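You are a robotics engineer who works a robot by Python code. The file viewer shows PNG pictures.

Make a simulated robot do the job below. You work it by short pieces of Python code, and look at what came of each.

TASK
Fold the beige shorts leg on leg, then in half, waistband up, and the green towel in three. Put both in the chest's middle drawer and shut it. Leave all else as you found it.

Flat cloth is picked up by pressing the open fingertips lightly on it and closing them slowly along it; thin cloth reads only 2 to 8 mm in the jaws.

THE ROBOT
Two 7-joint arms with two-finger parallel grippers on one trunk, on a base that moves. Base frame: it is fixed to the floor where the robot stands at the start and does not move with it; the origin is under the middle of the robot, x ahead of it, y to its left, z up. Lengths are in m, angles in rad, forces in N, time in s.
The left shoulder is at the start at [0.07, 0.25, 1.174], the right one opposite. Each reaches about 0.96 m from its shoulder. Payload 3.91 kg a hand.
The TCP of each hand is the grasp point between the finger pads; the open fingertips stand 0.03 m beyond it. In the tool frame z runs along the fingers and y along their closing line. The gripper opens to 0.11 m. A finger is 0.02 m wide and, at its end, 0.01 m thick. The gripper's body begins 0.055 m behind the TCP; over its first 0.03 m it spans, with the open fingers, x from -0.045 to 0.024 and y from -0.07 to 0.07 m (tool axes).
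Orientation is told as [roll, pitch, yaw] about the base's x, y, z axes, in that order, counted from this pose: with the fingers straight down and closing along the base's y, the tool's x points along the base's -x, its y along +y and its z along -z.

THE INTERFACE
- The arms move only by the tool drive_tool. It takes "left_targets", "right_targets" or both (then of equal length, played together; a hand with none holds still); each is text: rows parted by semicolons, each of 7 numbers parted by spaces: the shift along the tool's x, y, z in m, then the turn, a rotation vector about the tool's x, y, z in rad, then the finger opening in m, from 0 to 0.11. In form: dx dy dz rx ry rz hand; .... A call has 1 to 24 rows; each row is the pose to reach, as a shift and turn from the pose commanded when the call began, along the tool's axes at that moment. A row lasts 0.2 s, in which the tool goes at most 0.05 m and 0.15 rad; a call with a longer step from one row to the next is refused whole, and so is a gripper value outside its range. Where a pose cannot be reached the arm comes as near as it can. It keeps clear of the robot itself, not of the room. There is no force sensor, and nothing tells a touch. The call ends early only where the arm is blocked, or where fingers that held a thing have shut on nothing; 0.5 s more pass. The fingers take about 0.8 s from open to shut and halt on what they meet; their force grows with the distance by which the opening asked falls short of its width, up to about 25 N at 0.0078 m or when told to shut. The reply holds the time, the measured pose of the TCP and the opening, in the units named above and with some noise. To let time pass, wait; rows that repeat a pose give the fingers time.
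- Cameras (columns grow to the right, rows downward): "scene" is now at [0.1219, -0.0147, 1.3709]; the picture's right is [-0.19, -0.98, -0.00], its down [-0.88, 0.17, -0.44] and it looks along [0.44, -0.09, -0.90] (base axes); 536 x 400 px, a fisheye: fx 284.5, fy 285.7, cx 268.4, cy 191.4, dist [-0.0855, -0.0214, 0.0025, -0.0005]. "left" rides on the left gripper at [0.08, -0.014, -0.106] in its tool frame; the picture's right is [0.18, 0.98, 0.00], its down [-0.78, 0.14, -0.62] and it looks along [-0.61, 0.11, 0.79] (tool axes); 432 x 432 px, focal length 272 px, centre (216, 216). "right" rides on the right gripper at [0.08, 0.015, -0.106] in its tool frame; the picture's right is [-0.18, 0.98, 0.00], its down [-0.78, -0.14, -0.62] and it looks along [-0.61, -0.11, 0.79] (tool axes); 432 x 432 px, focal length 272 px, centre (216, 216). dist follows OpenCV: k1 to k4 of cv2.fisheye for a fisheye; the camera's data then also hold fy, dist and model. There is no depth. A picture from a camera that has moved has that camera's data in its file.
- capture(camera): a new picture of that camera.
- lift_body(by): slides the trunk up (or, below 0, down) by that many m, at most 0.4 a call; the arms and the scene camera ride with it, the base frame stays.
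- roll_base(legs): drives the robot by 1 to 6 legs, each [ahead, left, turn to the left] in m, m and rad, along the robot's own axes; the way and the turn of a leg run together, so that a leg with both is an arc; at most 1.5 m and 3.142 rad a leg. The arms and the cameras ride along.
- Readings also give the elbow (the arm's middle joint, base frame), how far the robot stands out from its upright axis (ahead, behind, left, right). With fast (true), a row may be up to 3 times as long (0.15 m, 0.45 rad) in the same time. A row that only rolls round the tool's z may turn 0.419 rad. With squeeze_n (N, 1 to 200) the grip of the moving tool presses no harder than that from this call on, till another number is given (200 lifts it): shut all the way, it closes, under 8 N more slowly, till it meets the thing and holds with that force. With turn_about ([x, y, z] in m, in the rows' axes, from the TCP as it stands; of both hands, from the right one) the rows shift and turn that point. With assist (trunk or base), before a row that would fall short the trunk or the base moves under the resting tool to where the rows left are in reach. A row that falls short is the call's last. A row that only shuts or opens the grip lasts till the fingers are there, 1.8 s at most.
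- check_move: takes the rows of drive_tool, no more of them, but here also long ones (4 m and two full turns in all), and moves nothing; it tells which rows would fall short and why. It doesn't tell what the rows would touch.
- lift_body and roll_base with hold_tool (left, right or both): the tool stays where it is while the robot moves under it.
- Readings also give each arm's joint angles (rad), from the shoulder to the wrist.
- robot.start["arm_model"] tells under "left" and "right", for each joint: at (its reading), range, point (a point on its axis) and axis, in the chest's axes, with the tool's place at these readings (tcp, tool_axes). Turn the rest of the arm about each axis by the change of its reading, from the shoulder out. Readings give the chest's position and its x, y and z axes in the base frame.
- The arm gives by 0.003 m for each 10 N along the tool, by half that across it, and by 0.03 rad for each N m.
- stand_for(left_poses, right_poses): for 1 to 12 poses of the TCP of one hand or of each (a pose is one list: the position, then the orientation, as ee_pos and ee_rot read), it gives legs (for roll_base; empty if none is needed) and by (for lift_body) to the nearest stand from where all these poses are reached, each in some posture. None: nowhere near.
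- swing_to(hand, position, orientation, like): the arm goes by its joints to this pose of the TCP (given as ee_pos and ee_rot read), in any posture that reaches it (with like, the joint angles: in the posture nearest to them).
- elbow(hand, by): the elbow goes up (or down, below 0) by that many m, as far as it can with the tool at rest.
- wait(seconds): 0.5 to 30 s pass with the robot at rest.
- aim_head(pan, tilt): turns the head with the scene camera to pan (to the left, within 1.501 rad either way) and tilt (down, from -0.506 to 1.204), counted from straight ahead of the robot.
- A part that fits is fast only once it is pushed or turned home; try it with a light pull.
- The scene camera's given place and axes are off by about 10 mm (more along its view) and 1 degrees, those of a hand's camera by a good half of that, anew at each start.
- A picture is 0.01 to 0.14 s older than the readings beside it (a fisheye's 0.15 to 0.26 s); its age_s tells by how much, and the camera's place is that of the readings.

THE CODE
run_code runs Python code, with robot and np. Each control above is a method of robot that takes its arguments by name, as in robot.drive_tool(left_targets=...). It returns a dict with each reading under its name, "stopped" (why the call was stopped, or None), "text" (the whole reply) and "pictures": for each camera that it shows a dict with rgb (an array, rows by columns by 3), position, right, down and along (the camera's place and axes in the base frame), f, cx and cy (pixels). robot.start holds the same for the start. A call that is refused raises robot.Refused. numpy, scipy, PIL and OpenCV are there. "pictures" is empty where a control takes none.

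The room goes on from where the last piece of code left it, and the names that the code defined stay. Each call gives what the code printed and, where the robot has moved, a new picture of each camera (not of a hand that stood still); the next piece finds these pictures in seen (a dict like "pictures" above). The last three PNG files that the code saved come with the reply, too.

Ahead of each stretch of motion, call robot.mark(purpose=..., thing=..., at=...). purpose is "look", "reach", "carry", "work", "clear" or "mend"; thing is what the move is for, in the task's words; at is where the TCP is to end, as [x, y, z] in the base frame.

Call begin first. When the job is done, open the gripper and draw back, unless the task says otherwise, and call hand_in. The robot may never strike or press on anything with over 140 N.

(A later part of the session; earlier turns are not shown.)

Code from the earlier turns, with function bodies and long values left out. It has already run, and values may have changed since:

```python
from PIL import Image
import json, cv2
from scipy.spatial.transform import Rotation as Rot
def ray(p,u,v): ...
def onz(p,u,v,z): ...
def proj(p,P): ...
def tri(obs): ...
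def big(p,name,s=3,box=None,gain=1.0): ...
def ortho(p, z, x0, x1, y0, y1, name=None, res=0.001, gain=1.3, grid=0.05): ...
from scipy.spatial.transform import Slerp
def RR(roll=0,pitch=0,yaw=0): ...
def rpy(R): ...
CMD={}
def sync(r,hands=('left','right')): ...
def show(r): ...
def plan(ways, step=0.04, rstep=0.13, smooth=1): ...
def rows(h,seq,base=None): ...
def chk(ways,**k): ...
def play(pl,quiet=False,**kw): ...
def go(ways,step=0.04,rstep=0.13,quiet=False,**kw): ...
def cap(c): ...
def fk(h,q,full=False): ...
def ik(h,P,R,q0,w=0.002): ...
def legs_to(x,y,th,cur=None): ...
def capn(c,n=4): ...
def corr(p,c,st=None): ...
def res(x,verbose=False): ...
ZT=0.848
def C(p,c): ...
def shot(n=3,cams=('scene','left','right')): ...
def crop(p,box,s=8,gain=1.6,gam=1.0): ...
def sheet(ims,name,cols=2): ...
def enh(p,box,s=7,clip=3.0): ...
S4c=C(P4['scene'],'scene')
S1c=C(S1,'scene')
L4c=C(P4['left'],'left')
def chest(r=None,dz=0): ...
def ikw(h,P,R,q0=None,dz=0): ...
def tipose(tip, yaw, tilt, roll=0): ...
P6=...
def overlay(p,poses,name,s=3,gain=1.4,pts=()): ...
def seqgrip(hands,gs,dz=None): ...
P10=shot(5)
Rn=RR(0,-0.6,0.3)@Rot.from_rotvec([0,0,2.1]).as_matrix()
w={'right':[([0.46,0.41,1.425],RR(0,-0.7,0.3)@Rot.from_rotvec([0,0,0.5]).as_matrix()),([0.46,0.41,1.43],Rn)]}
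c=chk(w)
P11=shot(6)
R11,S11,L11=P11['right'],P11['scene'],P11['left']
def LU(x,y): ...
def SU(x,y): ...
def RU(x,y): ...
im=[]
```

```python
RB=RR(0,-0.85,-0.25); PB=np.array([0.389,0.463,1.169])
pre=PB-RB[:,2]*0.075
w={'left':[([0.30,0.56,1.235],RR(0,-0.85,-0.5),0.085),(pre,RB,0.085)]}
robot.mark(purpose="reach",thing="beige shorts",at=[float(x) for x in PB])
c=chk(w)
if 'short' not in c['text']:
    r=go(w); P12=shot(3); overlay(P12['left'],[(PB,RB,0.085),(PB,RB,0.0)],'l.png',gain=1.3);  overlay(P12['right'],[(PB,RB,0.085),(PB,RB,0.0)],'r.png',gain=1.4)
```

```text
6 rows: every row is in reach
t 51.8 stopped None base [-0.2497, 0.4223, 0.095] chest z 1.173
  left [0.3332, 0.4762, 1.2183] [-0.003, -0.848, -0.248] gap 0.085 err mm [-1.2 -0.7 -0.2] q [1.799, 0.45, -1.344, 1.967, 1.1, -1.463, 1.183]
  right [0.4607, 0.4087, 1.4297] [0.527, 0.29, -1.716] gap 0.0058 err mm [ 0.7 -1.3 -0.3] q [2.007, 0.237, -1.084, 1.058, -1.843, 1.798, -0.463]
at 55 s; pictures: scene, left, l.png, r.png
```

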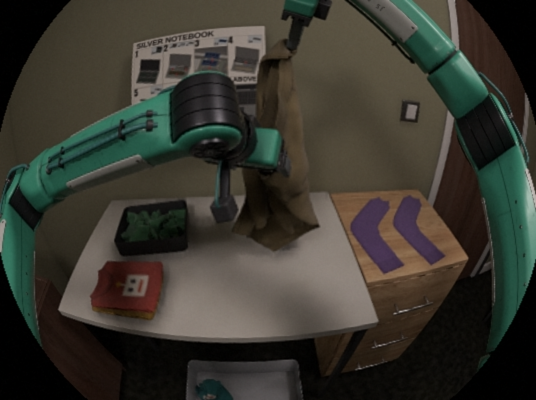

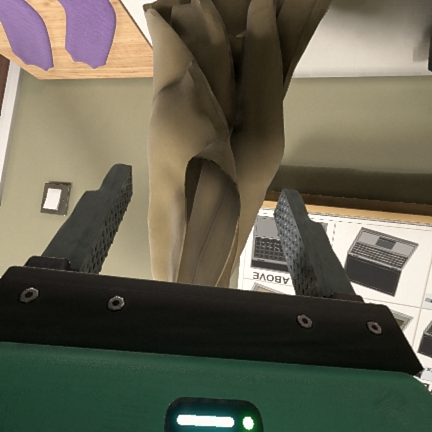

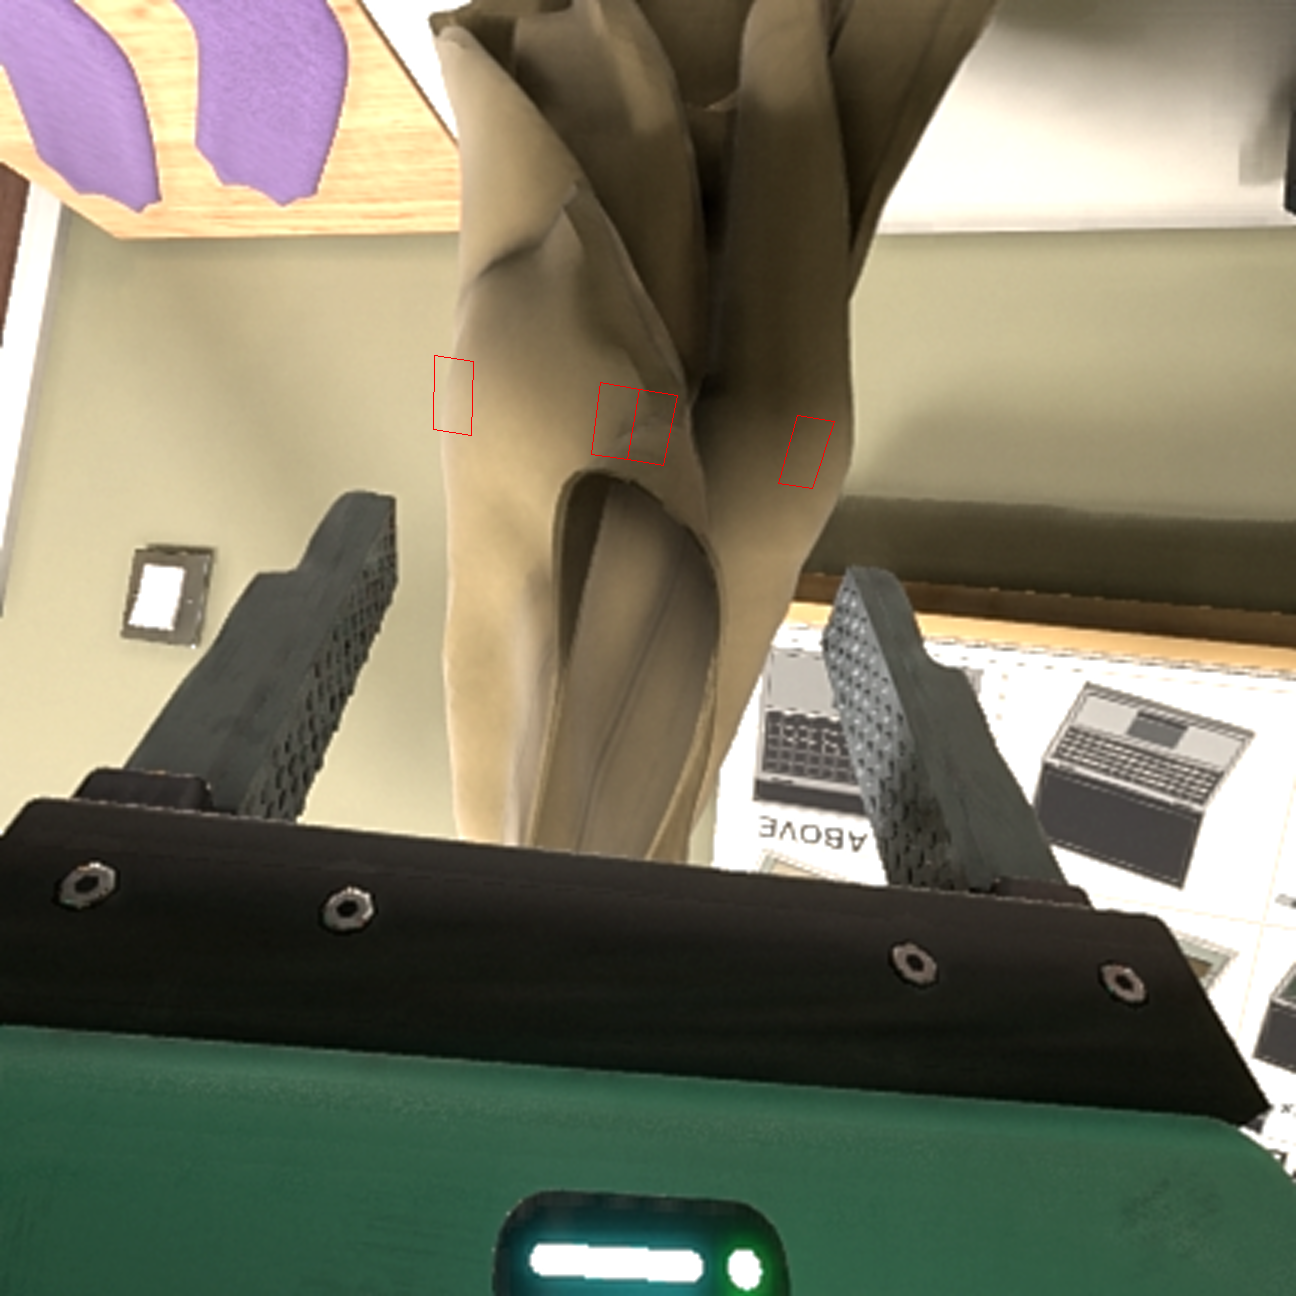

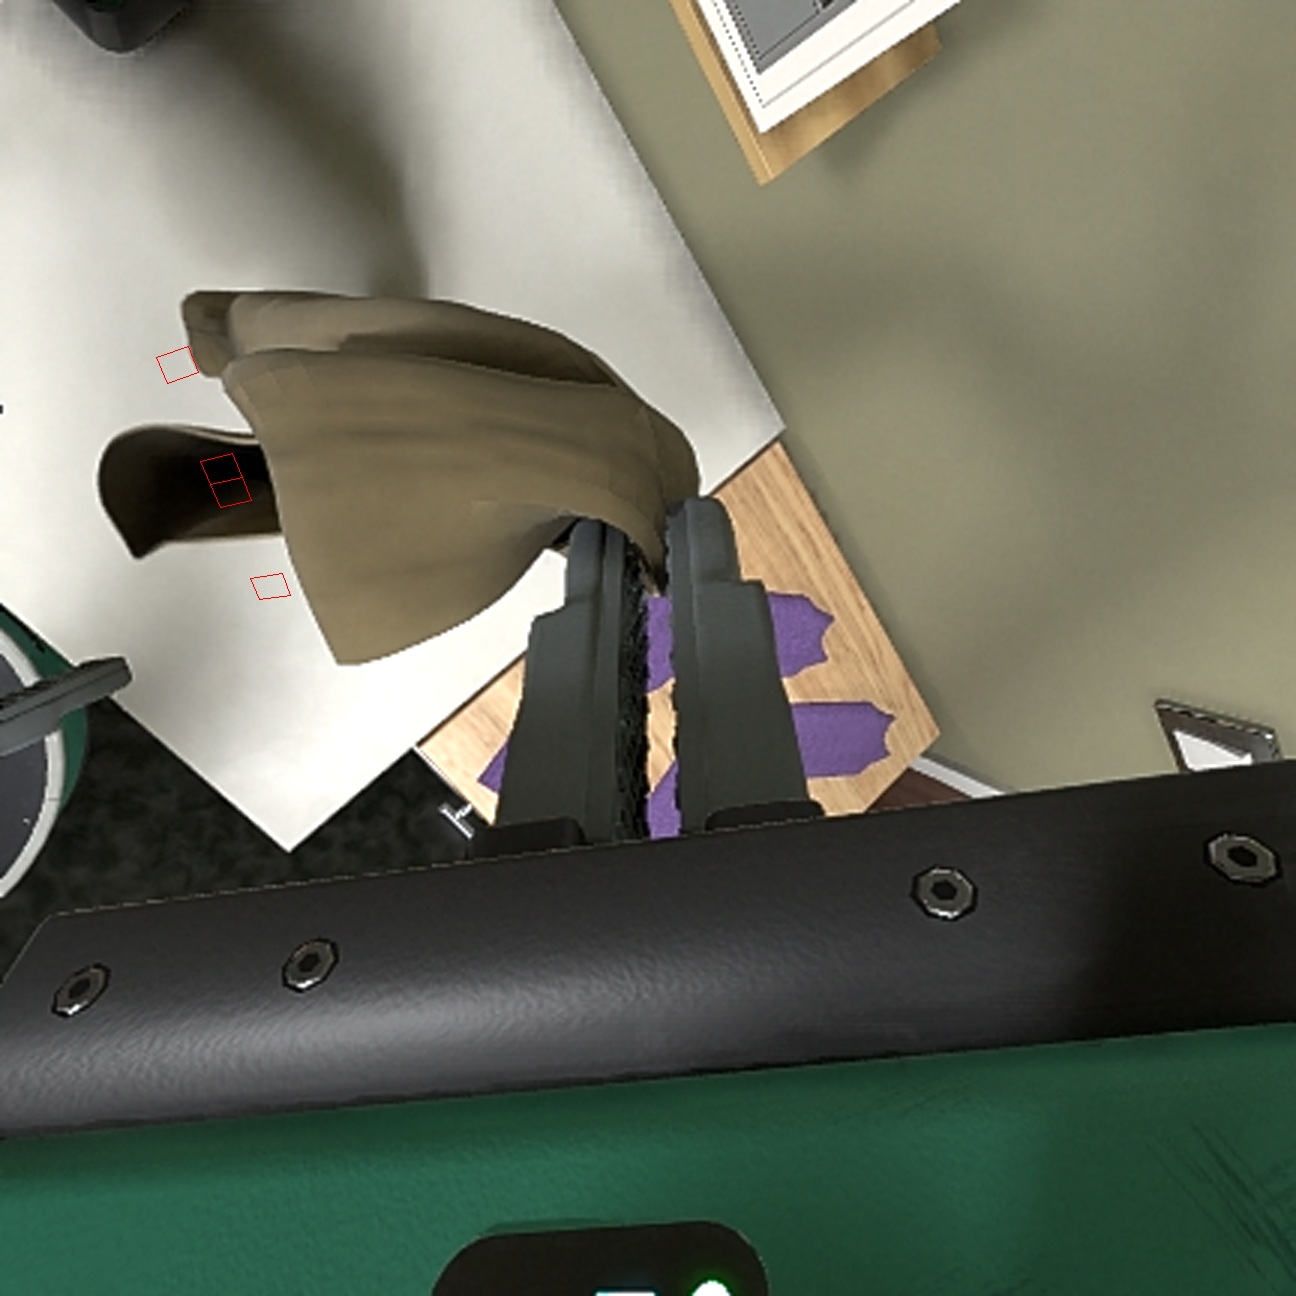

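```python
PB=np.array([0.388,0.466,1.171])
pl=plan({'left':[(PB,RB,0.07)]},step=0.02)
pl['left']+=[(PB,RB,g) for g in(0.05,0.03,0.012,0,0)]
r=play(pl)
P13=shot(2); big(P13['left'],'l.png',2,gain=1.3); big(P13['right'],'r.png',2,gain=1.3)
```

```text
t 57.9 stopped None base [-0.2497, 0.4223, 0.095] chest z 1.1732
  left [0.3878, 0.4647, 1.1703] [0.002, -0.85, -0.255] gap 0.0075 err mm [-0.2 -1.3 -0.7] q [1.709, 0.405, -1.4, 1.847, 0.99, -1.363, 1.127]
  right [0.4611, 0.4079, 1.4294] [0.527, 0.29, -1.718] gap 0.0058 err mm [ 1.1 -2.1 -0.6] q [2.007, 0.237, -1.084, 1.058, -1.843, 1.798, -0.463]
at 60 s; pictures: scene, left, l.png, r.png
```

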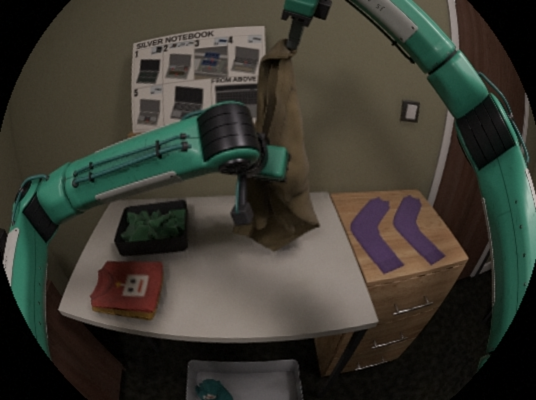

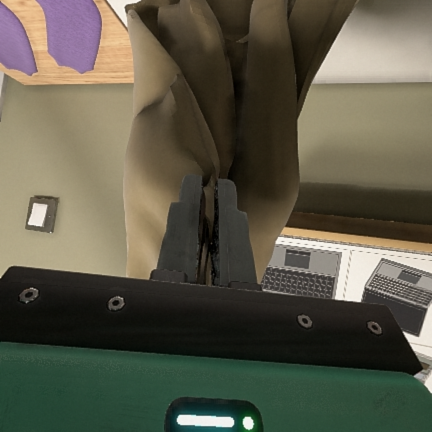

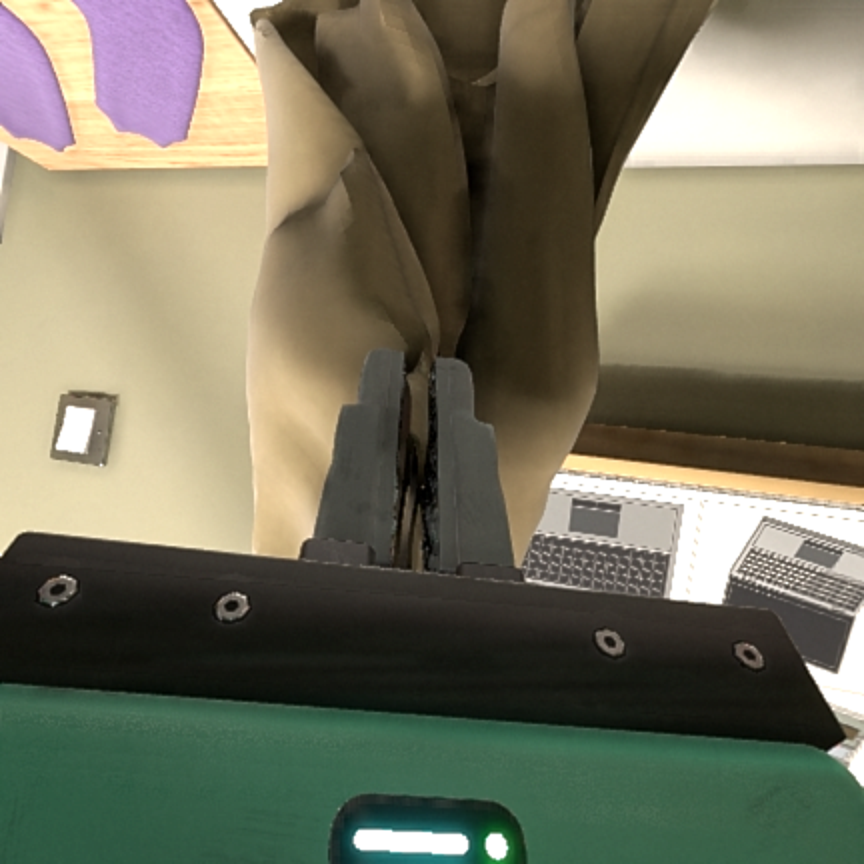

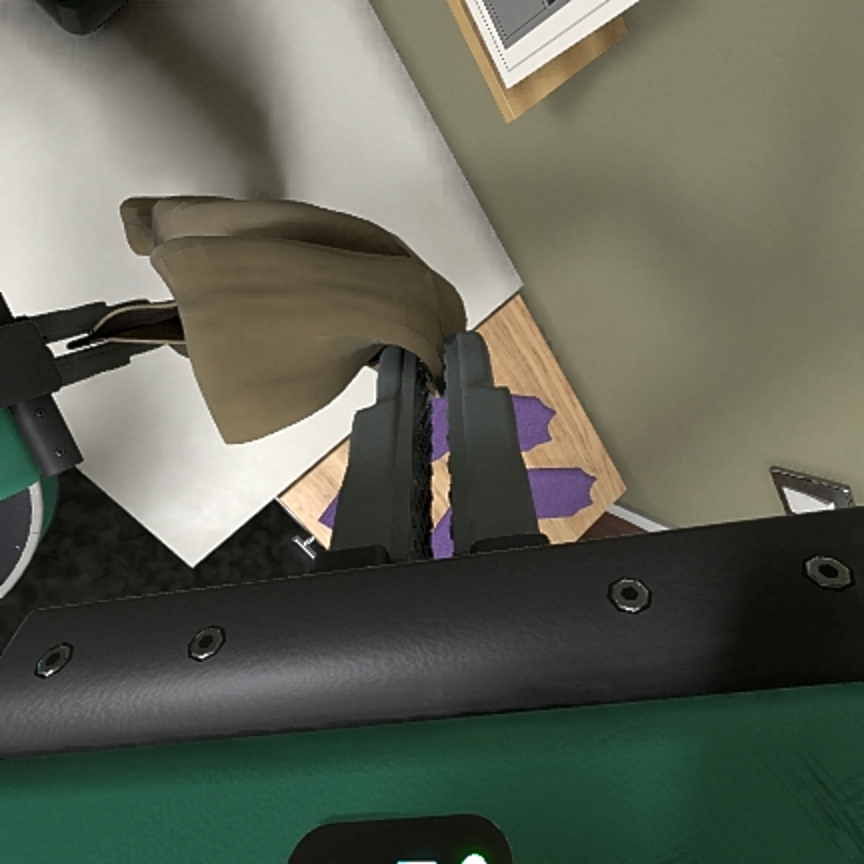

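```python
def RT(yaw,tilt,az):
    # fingers-down pose of given yaw, then tilted so the fingers point toward azimuth az
    return Rot.from_rotvec(-tilt*np.array([-np.sin(az),np.cos(az),0])).as_matrix()@RR(0,0,yaw)
print(np.round(RT(-1.8,0.6,0.3)-CMD['right'][1],2))
Lw=[];Rw=[]
pR0=CMD['right'][0]+CMD['right'][1][:,2]*0.025; pL0=CMD['left'][0]+CMD['left'][1][:,2]*0.01
d0=pL0-pR0; print(d0,np.linalg.norm(d0))
az0=np.arctan2(d0[1],d0[0]); el0=np.arcsin(d0[2]/np.linalg.norm(d0))
pR1=np.array([0.34,0.365,1.30]); RL0=CMD['left'][1]; RL1=RT(-1.47,0.5,-0.2); sl=Slerp([0,1],Rot.from_matrix([RL0,RL1]))
for s in np.linspace(0,1,7)[1:]:
    pR=pR0+(pR1-pR0)*s; az=az0+(1.675-az0)*min(1,s*1.3); el=el0*(1-s); D=0.256-0.008*s
    pL=pR+D*np.array([np.cos(el)*np.cos(az),np.cos(el)*np.sin(az),np.sin(el)])
    Rr=RT(-1.8-3.15*s,0.6-0.1*s,0.3+0.1*s); Rl=sl(s).as_matrix()
    Rw.append((pR-Rr[:,2]*0.025,Rr)); Lw.append((pL-Rl[:,2]*0.01,Rl)); print(Rw[-1][0],Lw[-1][0])
w={'left':Lw,'right':Rw}
c=chk(w,rstep=0.14)
q=None
for P,R in Rw: q,e=ikw('right',P,R,q); print(q,round(e,4))
q=None
for P,R in Lw: q,e=ikw('left',P,R,q); print(q,round(e,4))
```

```text
[[-0. -0.  0.]
 [ 0.  0. -0.]
 [-0.  0.  0.]]
[-0.0782  0.05   -0.245 ] 0.2619575573641154
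[0.4382 0.4017 1.412 ] [0.3461 0.502  1.1829]
[0.4163 0.3934 1.394 ] [0.3217 0.5433 1.1976]
[0.3945 0.3851 1.376 ] [0.3166 0.581  1.2193]
[0.3726 0.3768 1.358 ] [0.3278 0.608  1.2464]
[0.3508 0.3686 1.34  ] [0.3318 0.6176 1.2769]
[0.329  0.3603 1.3219] [0.3095 0.6126 1.3088]
23 rows: right hand would fall short: row 23 (row 23: joint 7 at its end (1 is at the shoulder); short by 0.0 m and 0.192 rad; another posture of the arm reaches the last pose; with assist the robot looks for a place from which the rows are in reach)
[ 1.9493  0.283  -1.0339  1.1935 -1.8557  1.8455  0.1337] 0.0
[ 1.8897  0.3207 -0.975   1.3193 -1.8604  1.9004  0.7215] 0.0
[ 1.8266  0.348  -0.9121  1.4345 -1.8645  1.9579  1.3041] 0.0
[ 1.777   0.3791 -0.8746  1.5417 -1.8435  1.9971  1.8898] 0.0
[ 1.7567  0.4288 -0.8848  1.6425 -1.7827  1.9971  2.484 ] 0.0
[ 1.7198  0.4703 -0.8676  1.7093 -1.7511  1.9971  2.992 ] 0.018
[ 1.7518  0.5178 -1.3839  1.9597  1.1214 -1.3846  0.9169] 0.0
[ 1.7907  0.6273 -1.3571  2.0152  1.2603 -1.4031  0.6522] 0.0
[ 1.828   0.6985 -1.3286  1.9868  1.3914 -1.4396  0.3449] 0.0
[ 1.8676  0.7095 -1.3115  1.8868  1.4893 -1.5008  0.0311] 0.0
[ 1.9206  0.6777 -1.3023  1.791   1.5591 -1.5877 -0.2284] 0.0
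[ 1.9898  0.641  -1.2877  1.7618  1.6281 -1.695  -0.4082] 0.0
at 61 s; pictures: scene
```

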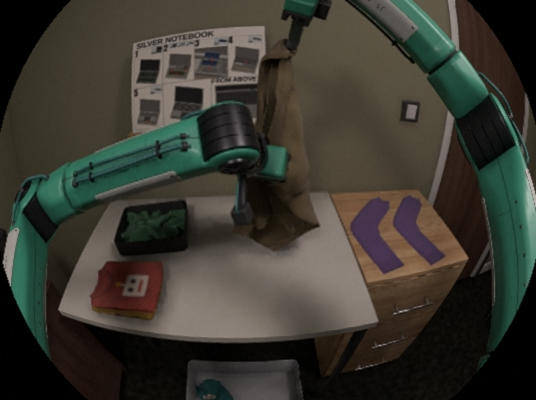

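```python
Lw=[];Rw=[]
for s in np.linspace(0,1,7)[1:]:
    pR=pR0+(pR1-pR0)*s; az=az0+(1.675-az0)*min(1,s*1.3); el=el0*(1-s); D=0.256-0.008*s
    pL=pR+D*np.array([np.cos(el)*np.cos(az),np.cos(el)*np.sin(az),np.sin(el)])
    Rr=RT(-1.8-2.72*s,0.6-0.05*s,0.3+0.15*s); Rl=sl(s).as_matrix()
    Rw.append((pR-Rr[:,2]*0.025,Rr)); Lw.append((pL-Rl[:,2]*0.01,Rl))
w={'left':Lw,'right':Rw}
robot.mark(purpose="work",thing="beige shorts",at=[float(x) for x in Lw[-1][0]])
c=chk(w,rstep=0.13)
if 'short' not in c['text']:
    r=go(w); P14=shot(1); big(P14['scene'],'s.png',3,gain=1.6); sheet([crop(P14['left'],(0,0,432,300),2,1.3),crop(P14['right'],(0,0,432,300),2,1.3)],'a.png')
```

```text
22 rows: every row is in reach
t 66.3 stopped None base [-0.2497, 0.4223, 0.095] chest z 1.1736
  left [0.3086, 0.6115, 1.3077] [0.484, -0.141, -1.503] gap 0.0067 err mm [-0.9 -1.1 -1.1] q [2.012, 0.651, -1.312, 1.777, 1.641, -1.679, -0.4]
  right [0.3289, 0.3568, 1.3209] [-0.536, -0.136, 1.808] gap 0.0052 err mm [ 0.7 -2.5 -0.4] q [1.911, 0.607, -1.145, 1.782, -1.576, 1.742, 2.667]
at 67 s; pictures: scene, right, left, s.png, a.png
```

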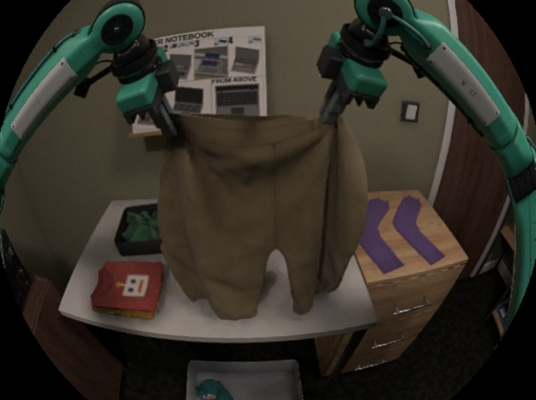

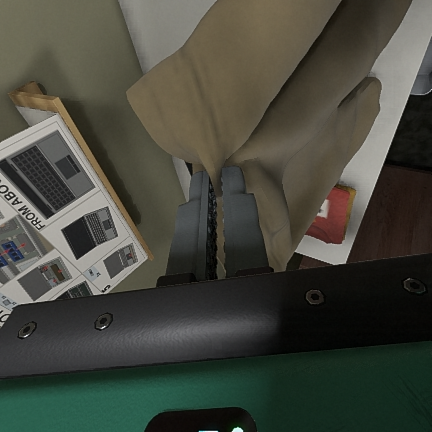

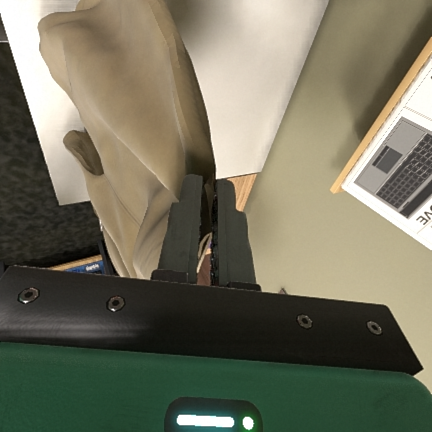

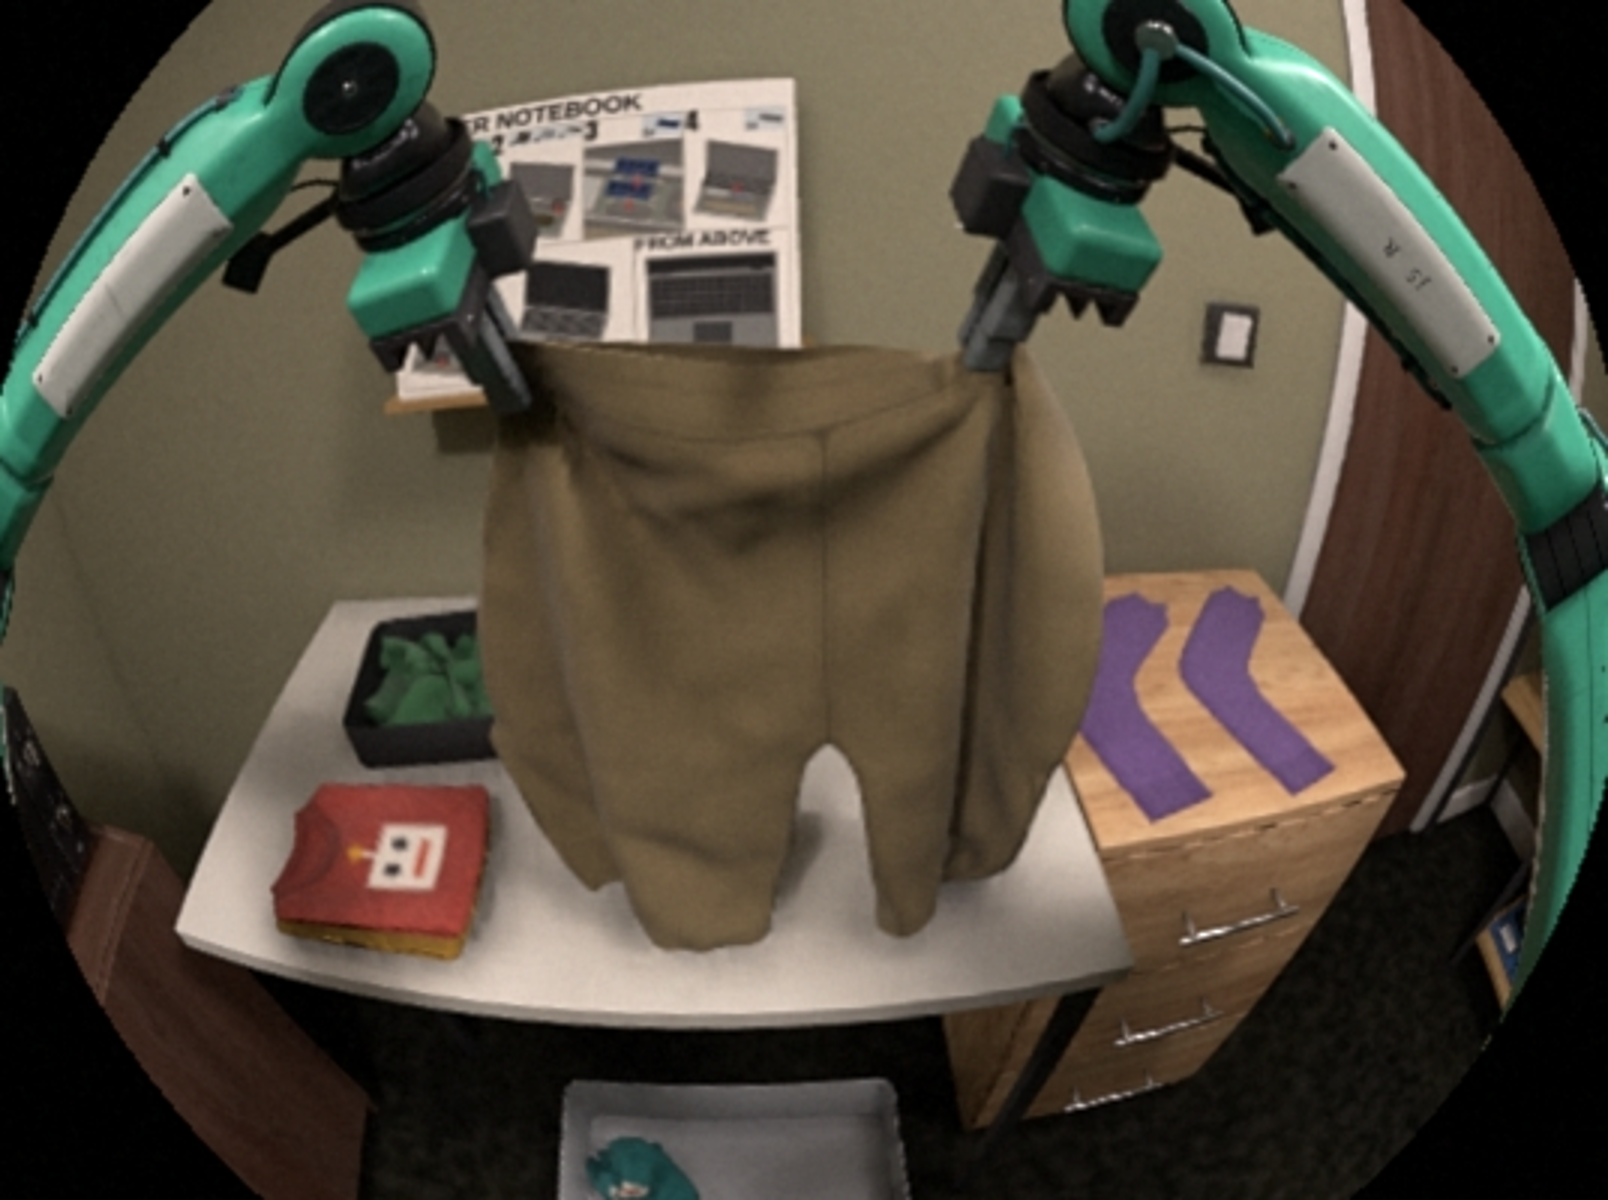

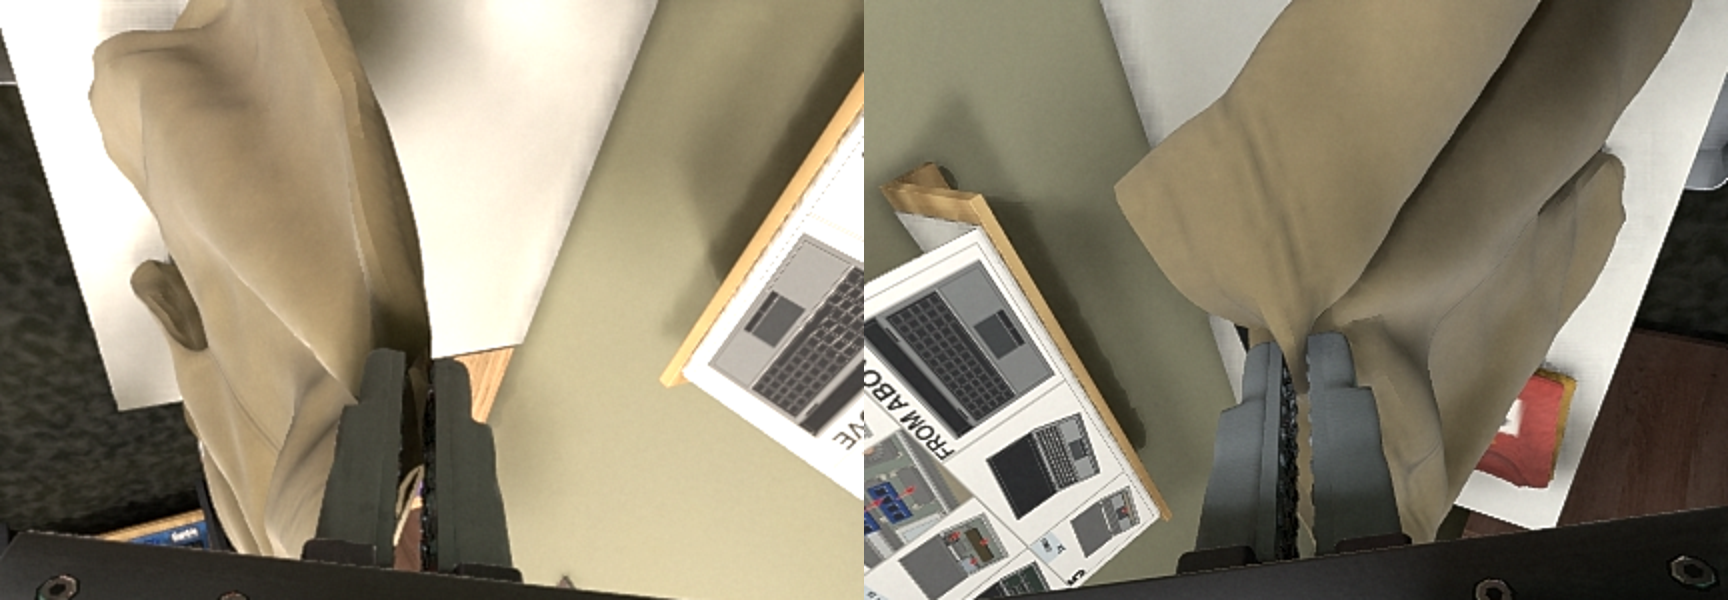

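```python
TH=0.110; O=np.array([0.2598,0.1861,0]); EU=np.array([np.cos(TH),np.sin(TH),0]); EV=np.array([-np.sin(TH),np.cos(TH),0]); EZ=np.array([0,0,1.])
def T(u,v,h=0): return O+u*EU+v*EV+(ZT+h)*EZ
def iT(P): d=np.array(P)-O; return np.array([d@EU,d@EV,P[2]-ZT])
def plane(p,fun,a0,a1,b0,b1,name=None,res=0.001,gain=1.5,grid=0.05,marks=()):
    A,B=np.meshgrid(np.arange(a1,a0,-res),np.arange(b1,b0,-res),indexing='ij')
    uv=proj(p,fun(A[...,None],B[...,None])).astype(np.float32)-0.5
    im=cv2.remap(p['rgb'],uv[...,0],uv[...,1],cv2.INTER_CUBIC)
    im=np.clip(im.astype(float)*gain,0,255).astype(np.uint8)
    if grid:
        ov=im.copy(); ga=np.arange(np.ceil(a0/grid)*grid,a1,grid); gb=np.arange(np.ceil(b0/grid)*grid,b1,grid)
        for g in ga: r_=int(round((a1-g)/res)); cv2.line(ov,(0,r_),(im.shape[1],r_),(0,255,255),1)
        for g in gb: c_=int(round((b1-g)/res)); cv2.line(ov,(c_,0),(c_,im.shape[0]),(0,255,255),1)
        im=cv2.addWeighted(ov,0.22,im,0.78,0)
        for g in ga: cv2.putText(im,'%.2f'%g,(2,int(round((a1-g)/res))-2),0,0.45,(255,0,0),1)
        for g in gb: cv2.putText(im,'%.2f'%g,(int(round((b1-g)/res))+2,12),0,0.45,(255,0,0),1)
    for a,b in marks: cv2.circle(im,(int((b1-b)/res),int((a1-a)/res)),4,(255,0,0),1)
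    if name: Image.fromarray(im).save(name)
    return im
def top(p,name=None,h=0.005,box=(-0.1,0.6,-0.1,0.7),res=0.0007,**k): return plane(p,lambda a,b:T(a,b,h),*box,name,res=res,**k)
P14=shot(3)
print(iT(CMD['left'][0]),iT(CMD['right'][0]))
plane(P14['scene'],lambda a,b:T(0.115,b,a),-0.05,0.55,-0.05,0.6,'a.png',res=0.0007,gain=1.8)
print('tray rim near right',iT(tri([(S4c,650/3,515/3),(P6['scene'],633/3,430/3),(L4c,500/3,775/3),(S1c,757/3,395/3)])[0]))
top(P10['scene'],'b.png',box=(-0.05,0.62,0.3,1.0),h=0.0)
```

```text
[0.0962 0.4185 0.4608] [0.087  0.1647 0.4733]
tray rim near right [0.2903 0.4875 0.0546]
at 70 s; pictures: a.png, b.png
```

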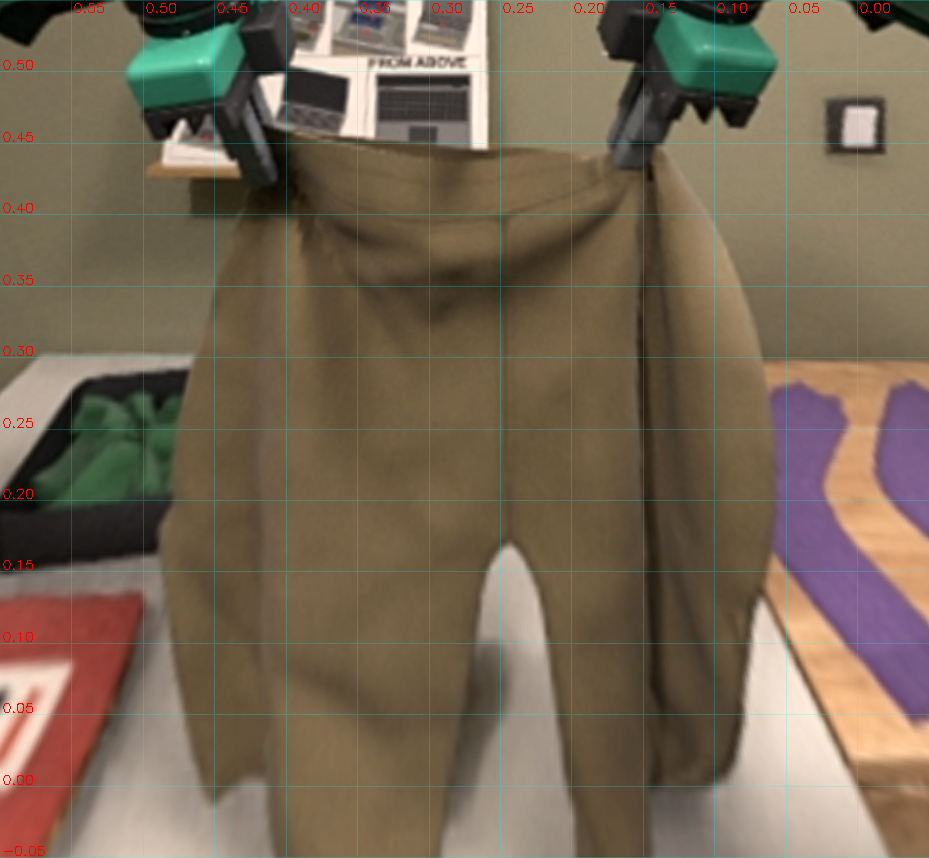

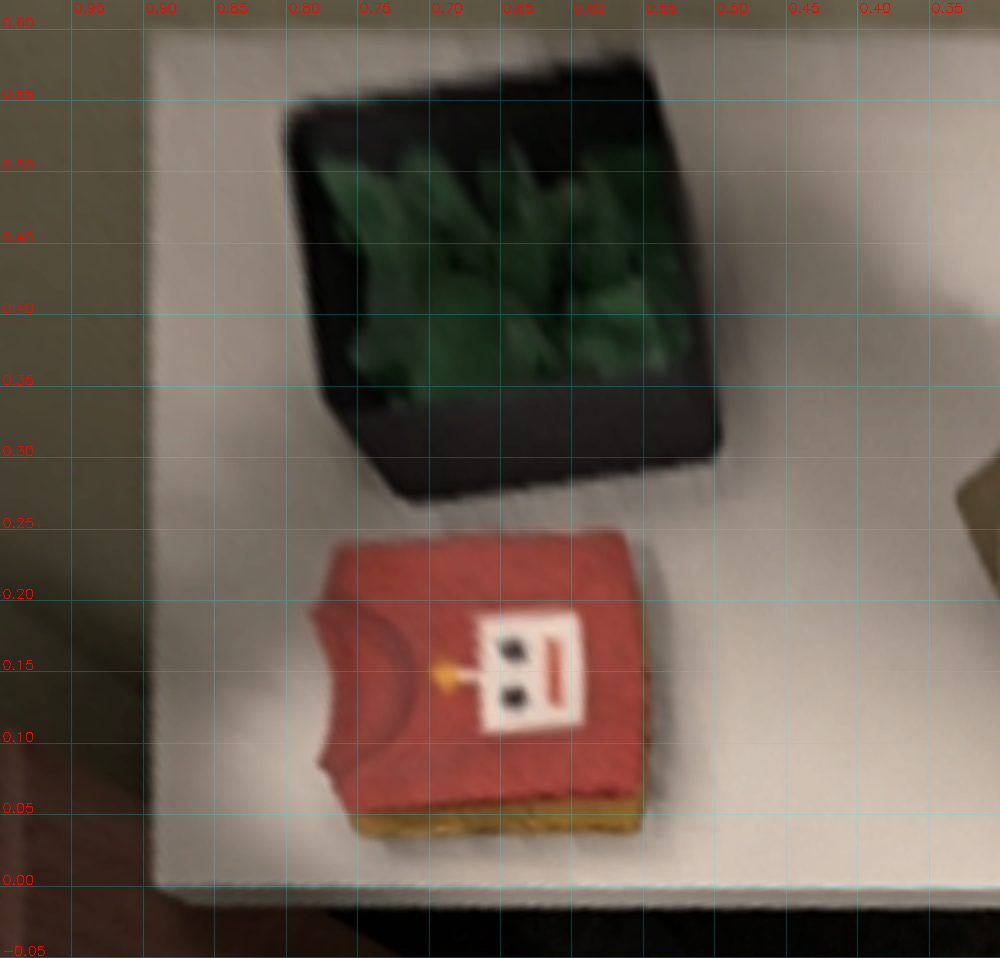

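```python
def holdways(path,vL,vR):
    Lw=[];Rw=[]
    for u,h,tilt,yr in path:
        Rl=RT(-1.46,tilt,-0.1); Rr=RT(yr,tilt,0.4)
        Lw.append((T(u,vL,h)-Rl[:,2]*0.01,Rl)); Rw.append((T(u,vR,h)-Rr[:,2]*0.025,Rr))
    return {'left':Lw,'right':Rw}
print(iT(CMD['left'][0]+CMD['left'][1][:,2]*0.01),iT(CMD['right'][0]+CMD['right'][1][:,2]*0.025))
pathA=[(0.03,0.465,0.6,1.8),(-0.045,0.46,0.7,1.85),(-0.07,0.41,0.65,1.85),(-0.05,0.31,0.5,1.85)]
pathB=[(0.02,0.24,0.45,1.8),(0.12,0.17,0.4,1.7),(0.26,0.09,0.4,1.45),(0.37,0.045,0.45,1.2)]
w=holdways(pathA+pathB,0.405,0.155)
c=chk(w,step=0.03)
for h in w:
    q=None
    for P,R in w[h]: q,e=ikw(h,P,R,q); print(h,q,round(e,4))
```

```text
[0.1008 0.417  0.452 ] [0.0994 0.169  0.452 ]
27 rows: every row is in reach
left [ 2.0853  0.6674 -1.2817  1.972   1.6384 -1.7106 -0.2176] 0.0
left [ 2.1483  0.7125 -1.2241  2.1983  1.6727 -1.7164 -0.0266] 0.0
left [ 2.1096  0.727  -1.2443  2.3226  1.689  -1.6937  0.0791] 0.0
left [ 1.9356  0.7385 -1.378   2.3712  1.5758 -1.6199  0.0901] 0.0
left [ 1.7871  0.7388 -1.5106  2.2412  1.3877 -1.5178 -0.0437] 0.0
left [ 1.6612  0.6763 -1.6021  1.9512  1.2875 -1.3834 -0.2488] 0.0
left [ 1.5326  0.505  -1.6437  1.4501  1.2566 -1.1914 -0.54  ] 0.0
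left [ 1.4469  0.2895 -1.6149  0.9242  1.3025 -1.035  -0.8421] 0.0
right [ 1.9646  0.675  -1.0975  1.9659 -1.5176  1.7918  2.7616] 0.0
right [ 2.0115  0.7324 -1.029   2.1976 -1.4642  1.7888  2.8992] 0.0
right [ 2.0039  0.7711 -1.0869  2.324  -1.429   1.736   2.992 ] 0.0
right [ 1.8305  0.787  -1.2199  2.3756 -1.541   1.6716  2.9887] 0.0
right [ 1.6808  0.7828 -1.3508  2.249  -1.7378  1.5734  2.8971] 0.0
right [ 1.5597  0.7104 -1.4416  1.9605 -1.8574  1.4503  2.7909] 0.0
right [ 1.4433  0.5304 -1.4715  1.464  -1.9247  1.2693  2.7493] 0.0
right [ 1.3871  0.3124 -1.4368  0.949  -1.9136  1.105   2.7069] 0.0
at 70 s; pictures: scene
```

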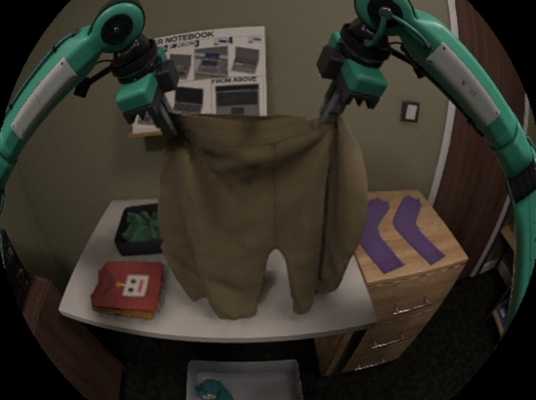

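```python
pathA=[(0.03,0.465,0.6,1.83),(-0.045,0.46,0.7,1.9),(-0.07,0.41,0.65,1.93),(-0.05,0.31,0.5,1.93)]
pathB=[(0.02,0.24,0.45,1.85),(0.12,0.17,0.4,1.7),(0.26,0.09,0.4,1.4),(0.385,0.045,0.45,1.05)]
w=holdways(pathA+pathB,0.405,0.155)
robot.mark(purpose="work",thing="beige shorts",at=[float(x) for x in w['left'][-1][0]])
c=chk(w,step=0.03)
if 'short' not in c['text']:
    r=go(w,step=0.034); r=robot.aim_head(pan=0.0,tilt=0.8); P15=shot(3); big(P15['scene'],'s.png',3,gain=1.6); top(P15['scene'],'a.png')
```

```text
28 rows: every row is in reach
t 76.5 stopped None base [-0.2497, 0.4222, 0.095] chest z 1.1733
  left [0.5946, 0.6306, 0.9013] [0.442, -0.091, -1.483] gap 0.0067 err mm [ 0.9 -0.8 -0.7] q [1.44, 0.258, -1.585, 0.848, 1.307, -1.037, -0.899]
  right [0.6163, 0.3783, 0.9133] [-0.279, -0.354, 1.105] gap 0.0052 err mm [ 0.9  0.1 -2.2] q [1.37, 0.271, -1.372, 0.867, -1.939, 1.121, 2.793]
at 78 s; pictures: scene, right, left, s.png, a.png
```

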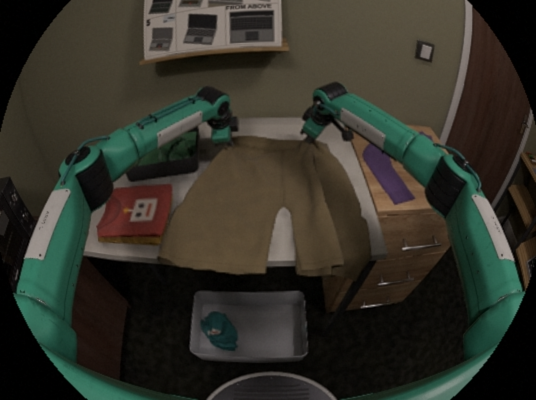

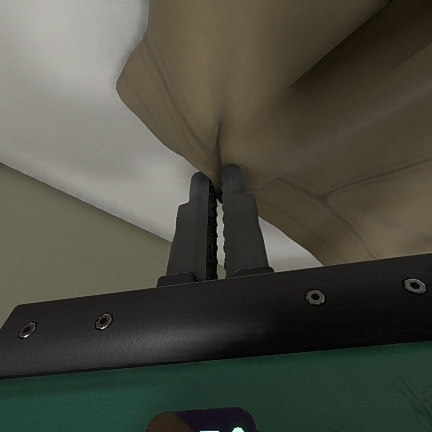

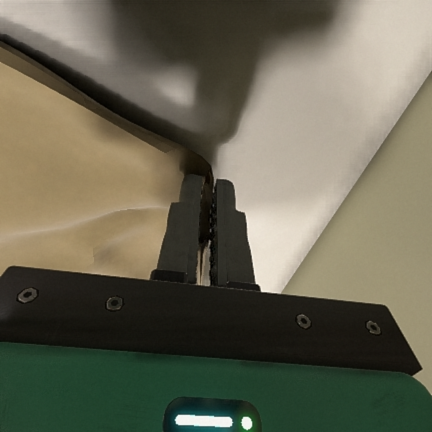

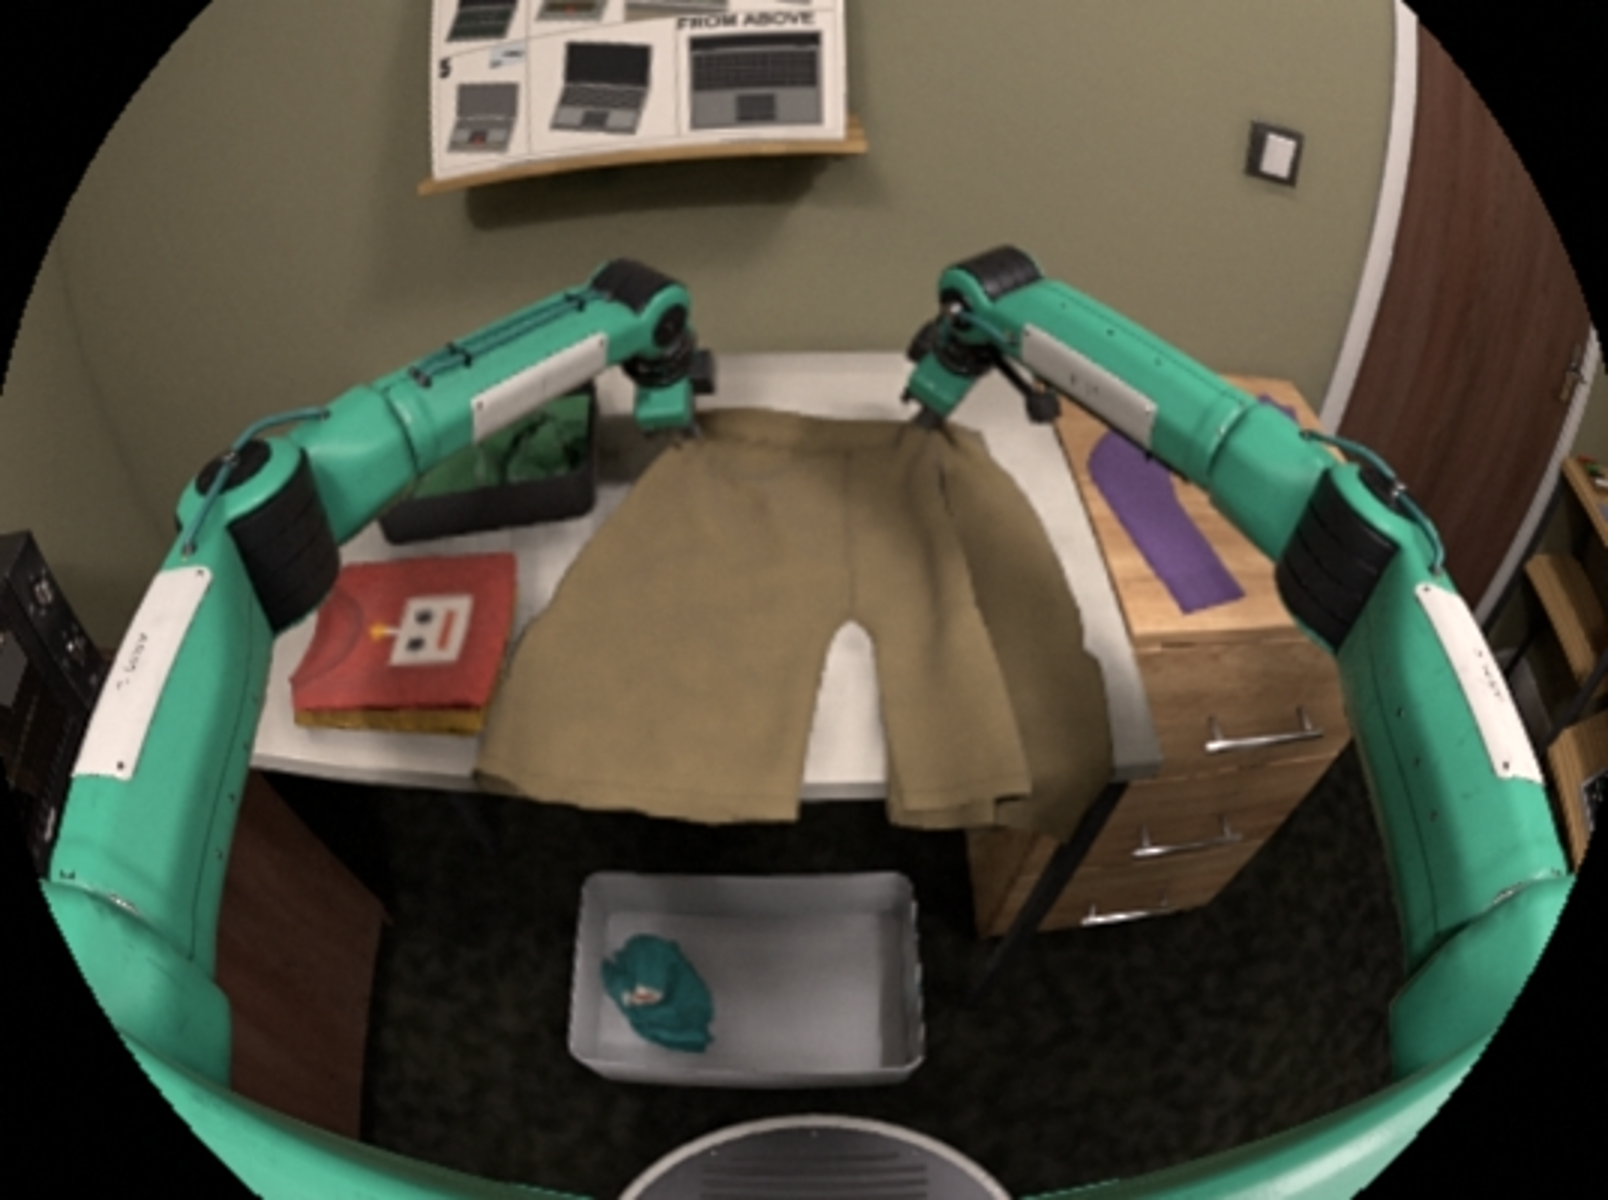

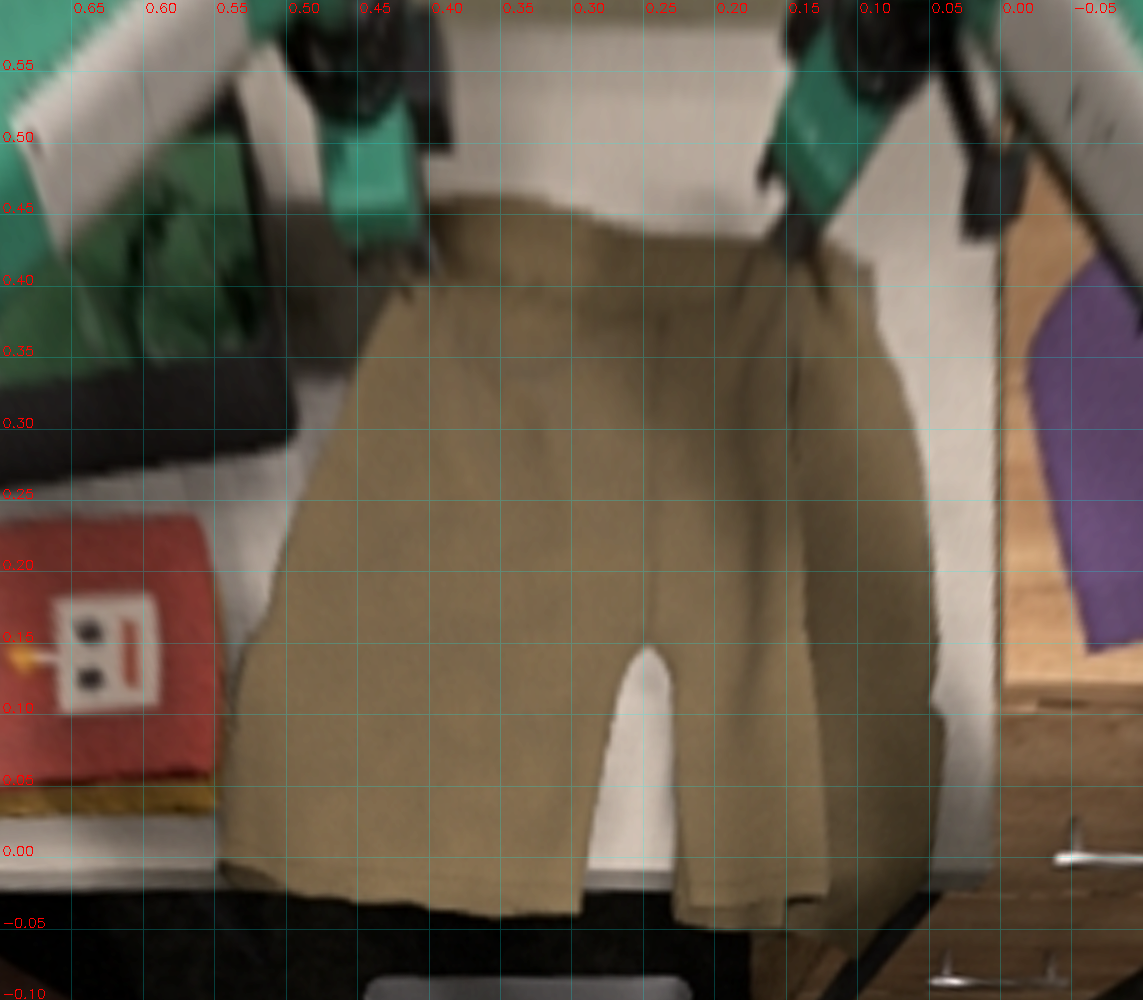

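```python
Rl=RT(-1.46,0.45,-0.1); Rr=RT(1.0,0.48,0.3)
pl_=T(0.407,0.405,0.032)-Rl[:,2]*0.01; pr_=T(0.41,0.155,0.018)-Rr[:,2]*0.025
w={'left':[(pl_,Rl,0)],'right':[(pr_,Rr,0)]}
c=chk(w)
pl=plan(w,step=0.015)
for g,du,dh in((0.012,0,0.0),(0.03,0.003,0.004),(0.045,0.008,0.012),(0.045,0.014,0.026),(0.045,0.016,0.045),(0.045,0.01,0.075)):
    pl['left'].append((pl_+du*EU+dh*EZ,Rl,g)); pl['right'].append((pr_+dh*EZ,Rr,g))
pl['left']+=[(pl_-0.02*EU+0.105*EZ,Rl,0.05),(pl_-0.06*EU+0.12*EZ+0.01*EV,Rl,0.05)]
pl['right']+=[(pr_-0.01*EU+0.105*EZ-0.015*EV,Rr,0.05),(pr_-0.02*EU+0.12*EZ-0.05*EV,Rr,0.05)]
robot.mark(purpose="clear",thing="beige shorts",at=[float(x) for x in pl['left'][-1][0]])
if 'short' not in c['text']:
    r=play(pl); P16=shot(3); top(P16['scene'],'a.png'); sheet([crop(P16['left'],(0,0,432,300),2,1.2),crop(P16['right'],(0,0,432,300),2,1.4)],'b.png')
```

```text
1 rows: every row is in reach
t 81.5 stopped None base [-0.2497, 0.4222, 0.095] chest z 1.1738
  left [0.5539, 0.6365, 1.0097] [0.44, -0.091, -1.478] gap 0.0502 err mm [-0.9 -0.6  0.7] q [1.592, 0.4, -1.58, 1.14, 1.34, -1.194, -0.768]
  right [0.6265, 0.33, 1.0054] [-0.318, -0.361, 1.06] gap 0.0502 err mm [ 1.6  0.1 -2.8] q [1.489, 0.367, -1.37, 0.946, -1.904, 1.215, 2.824]
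at 82 s; pictures: scene, right, left, a.png, b.png
```

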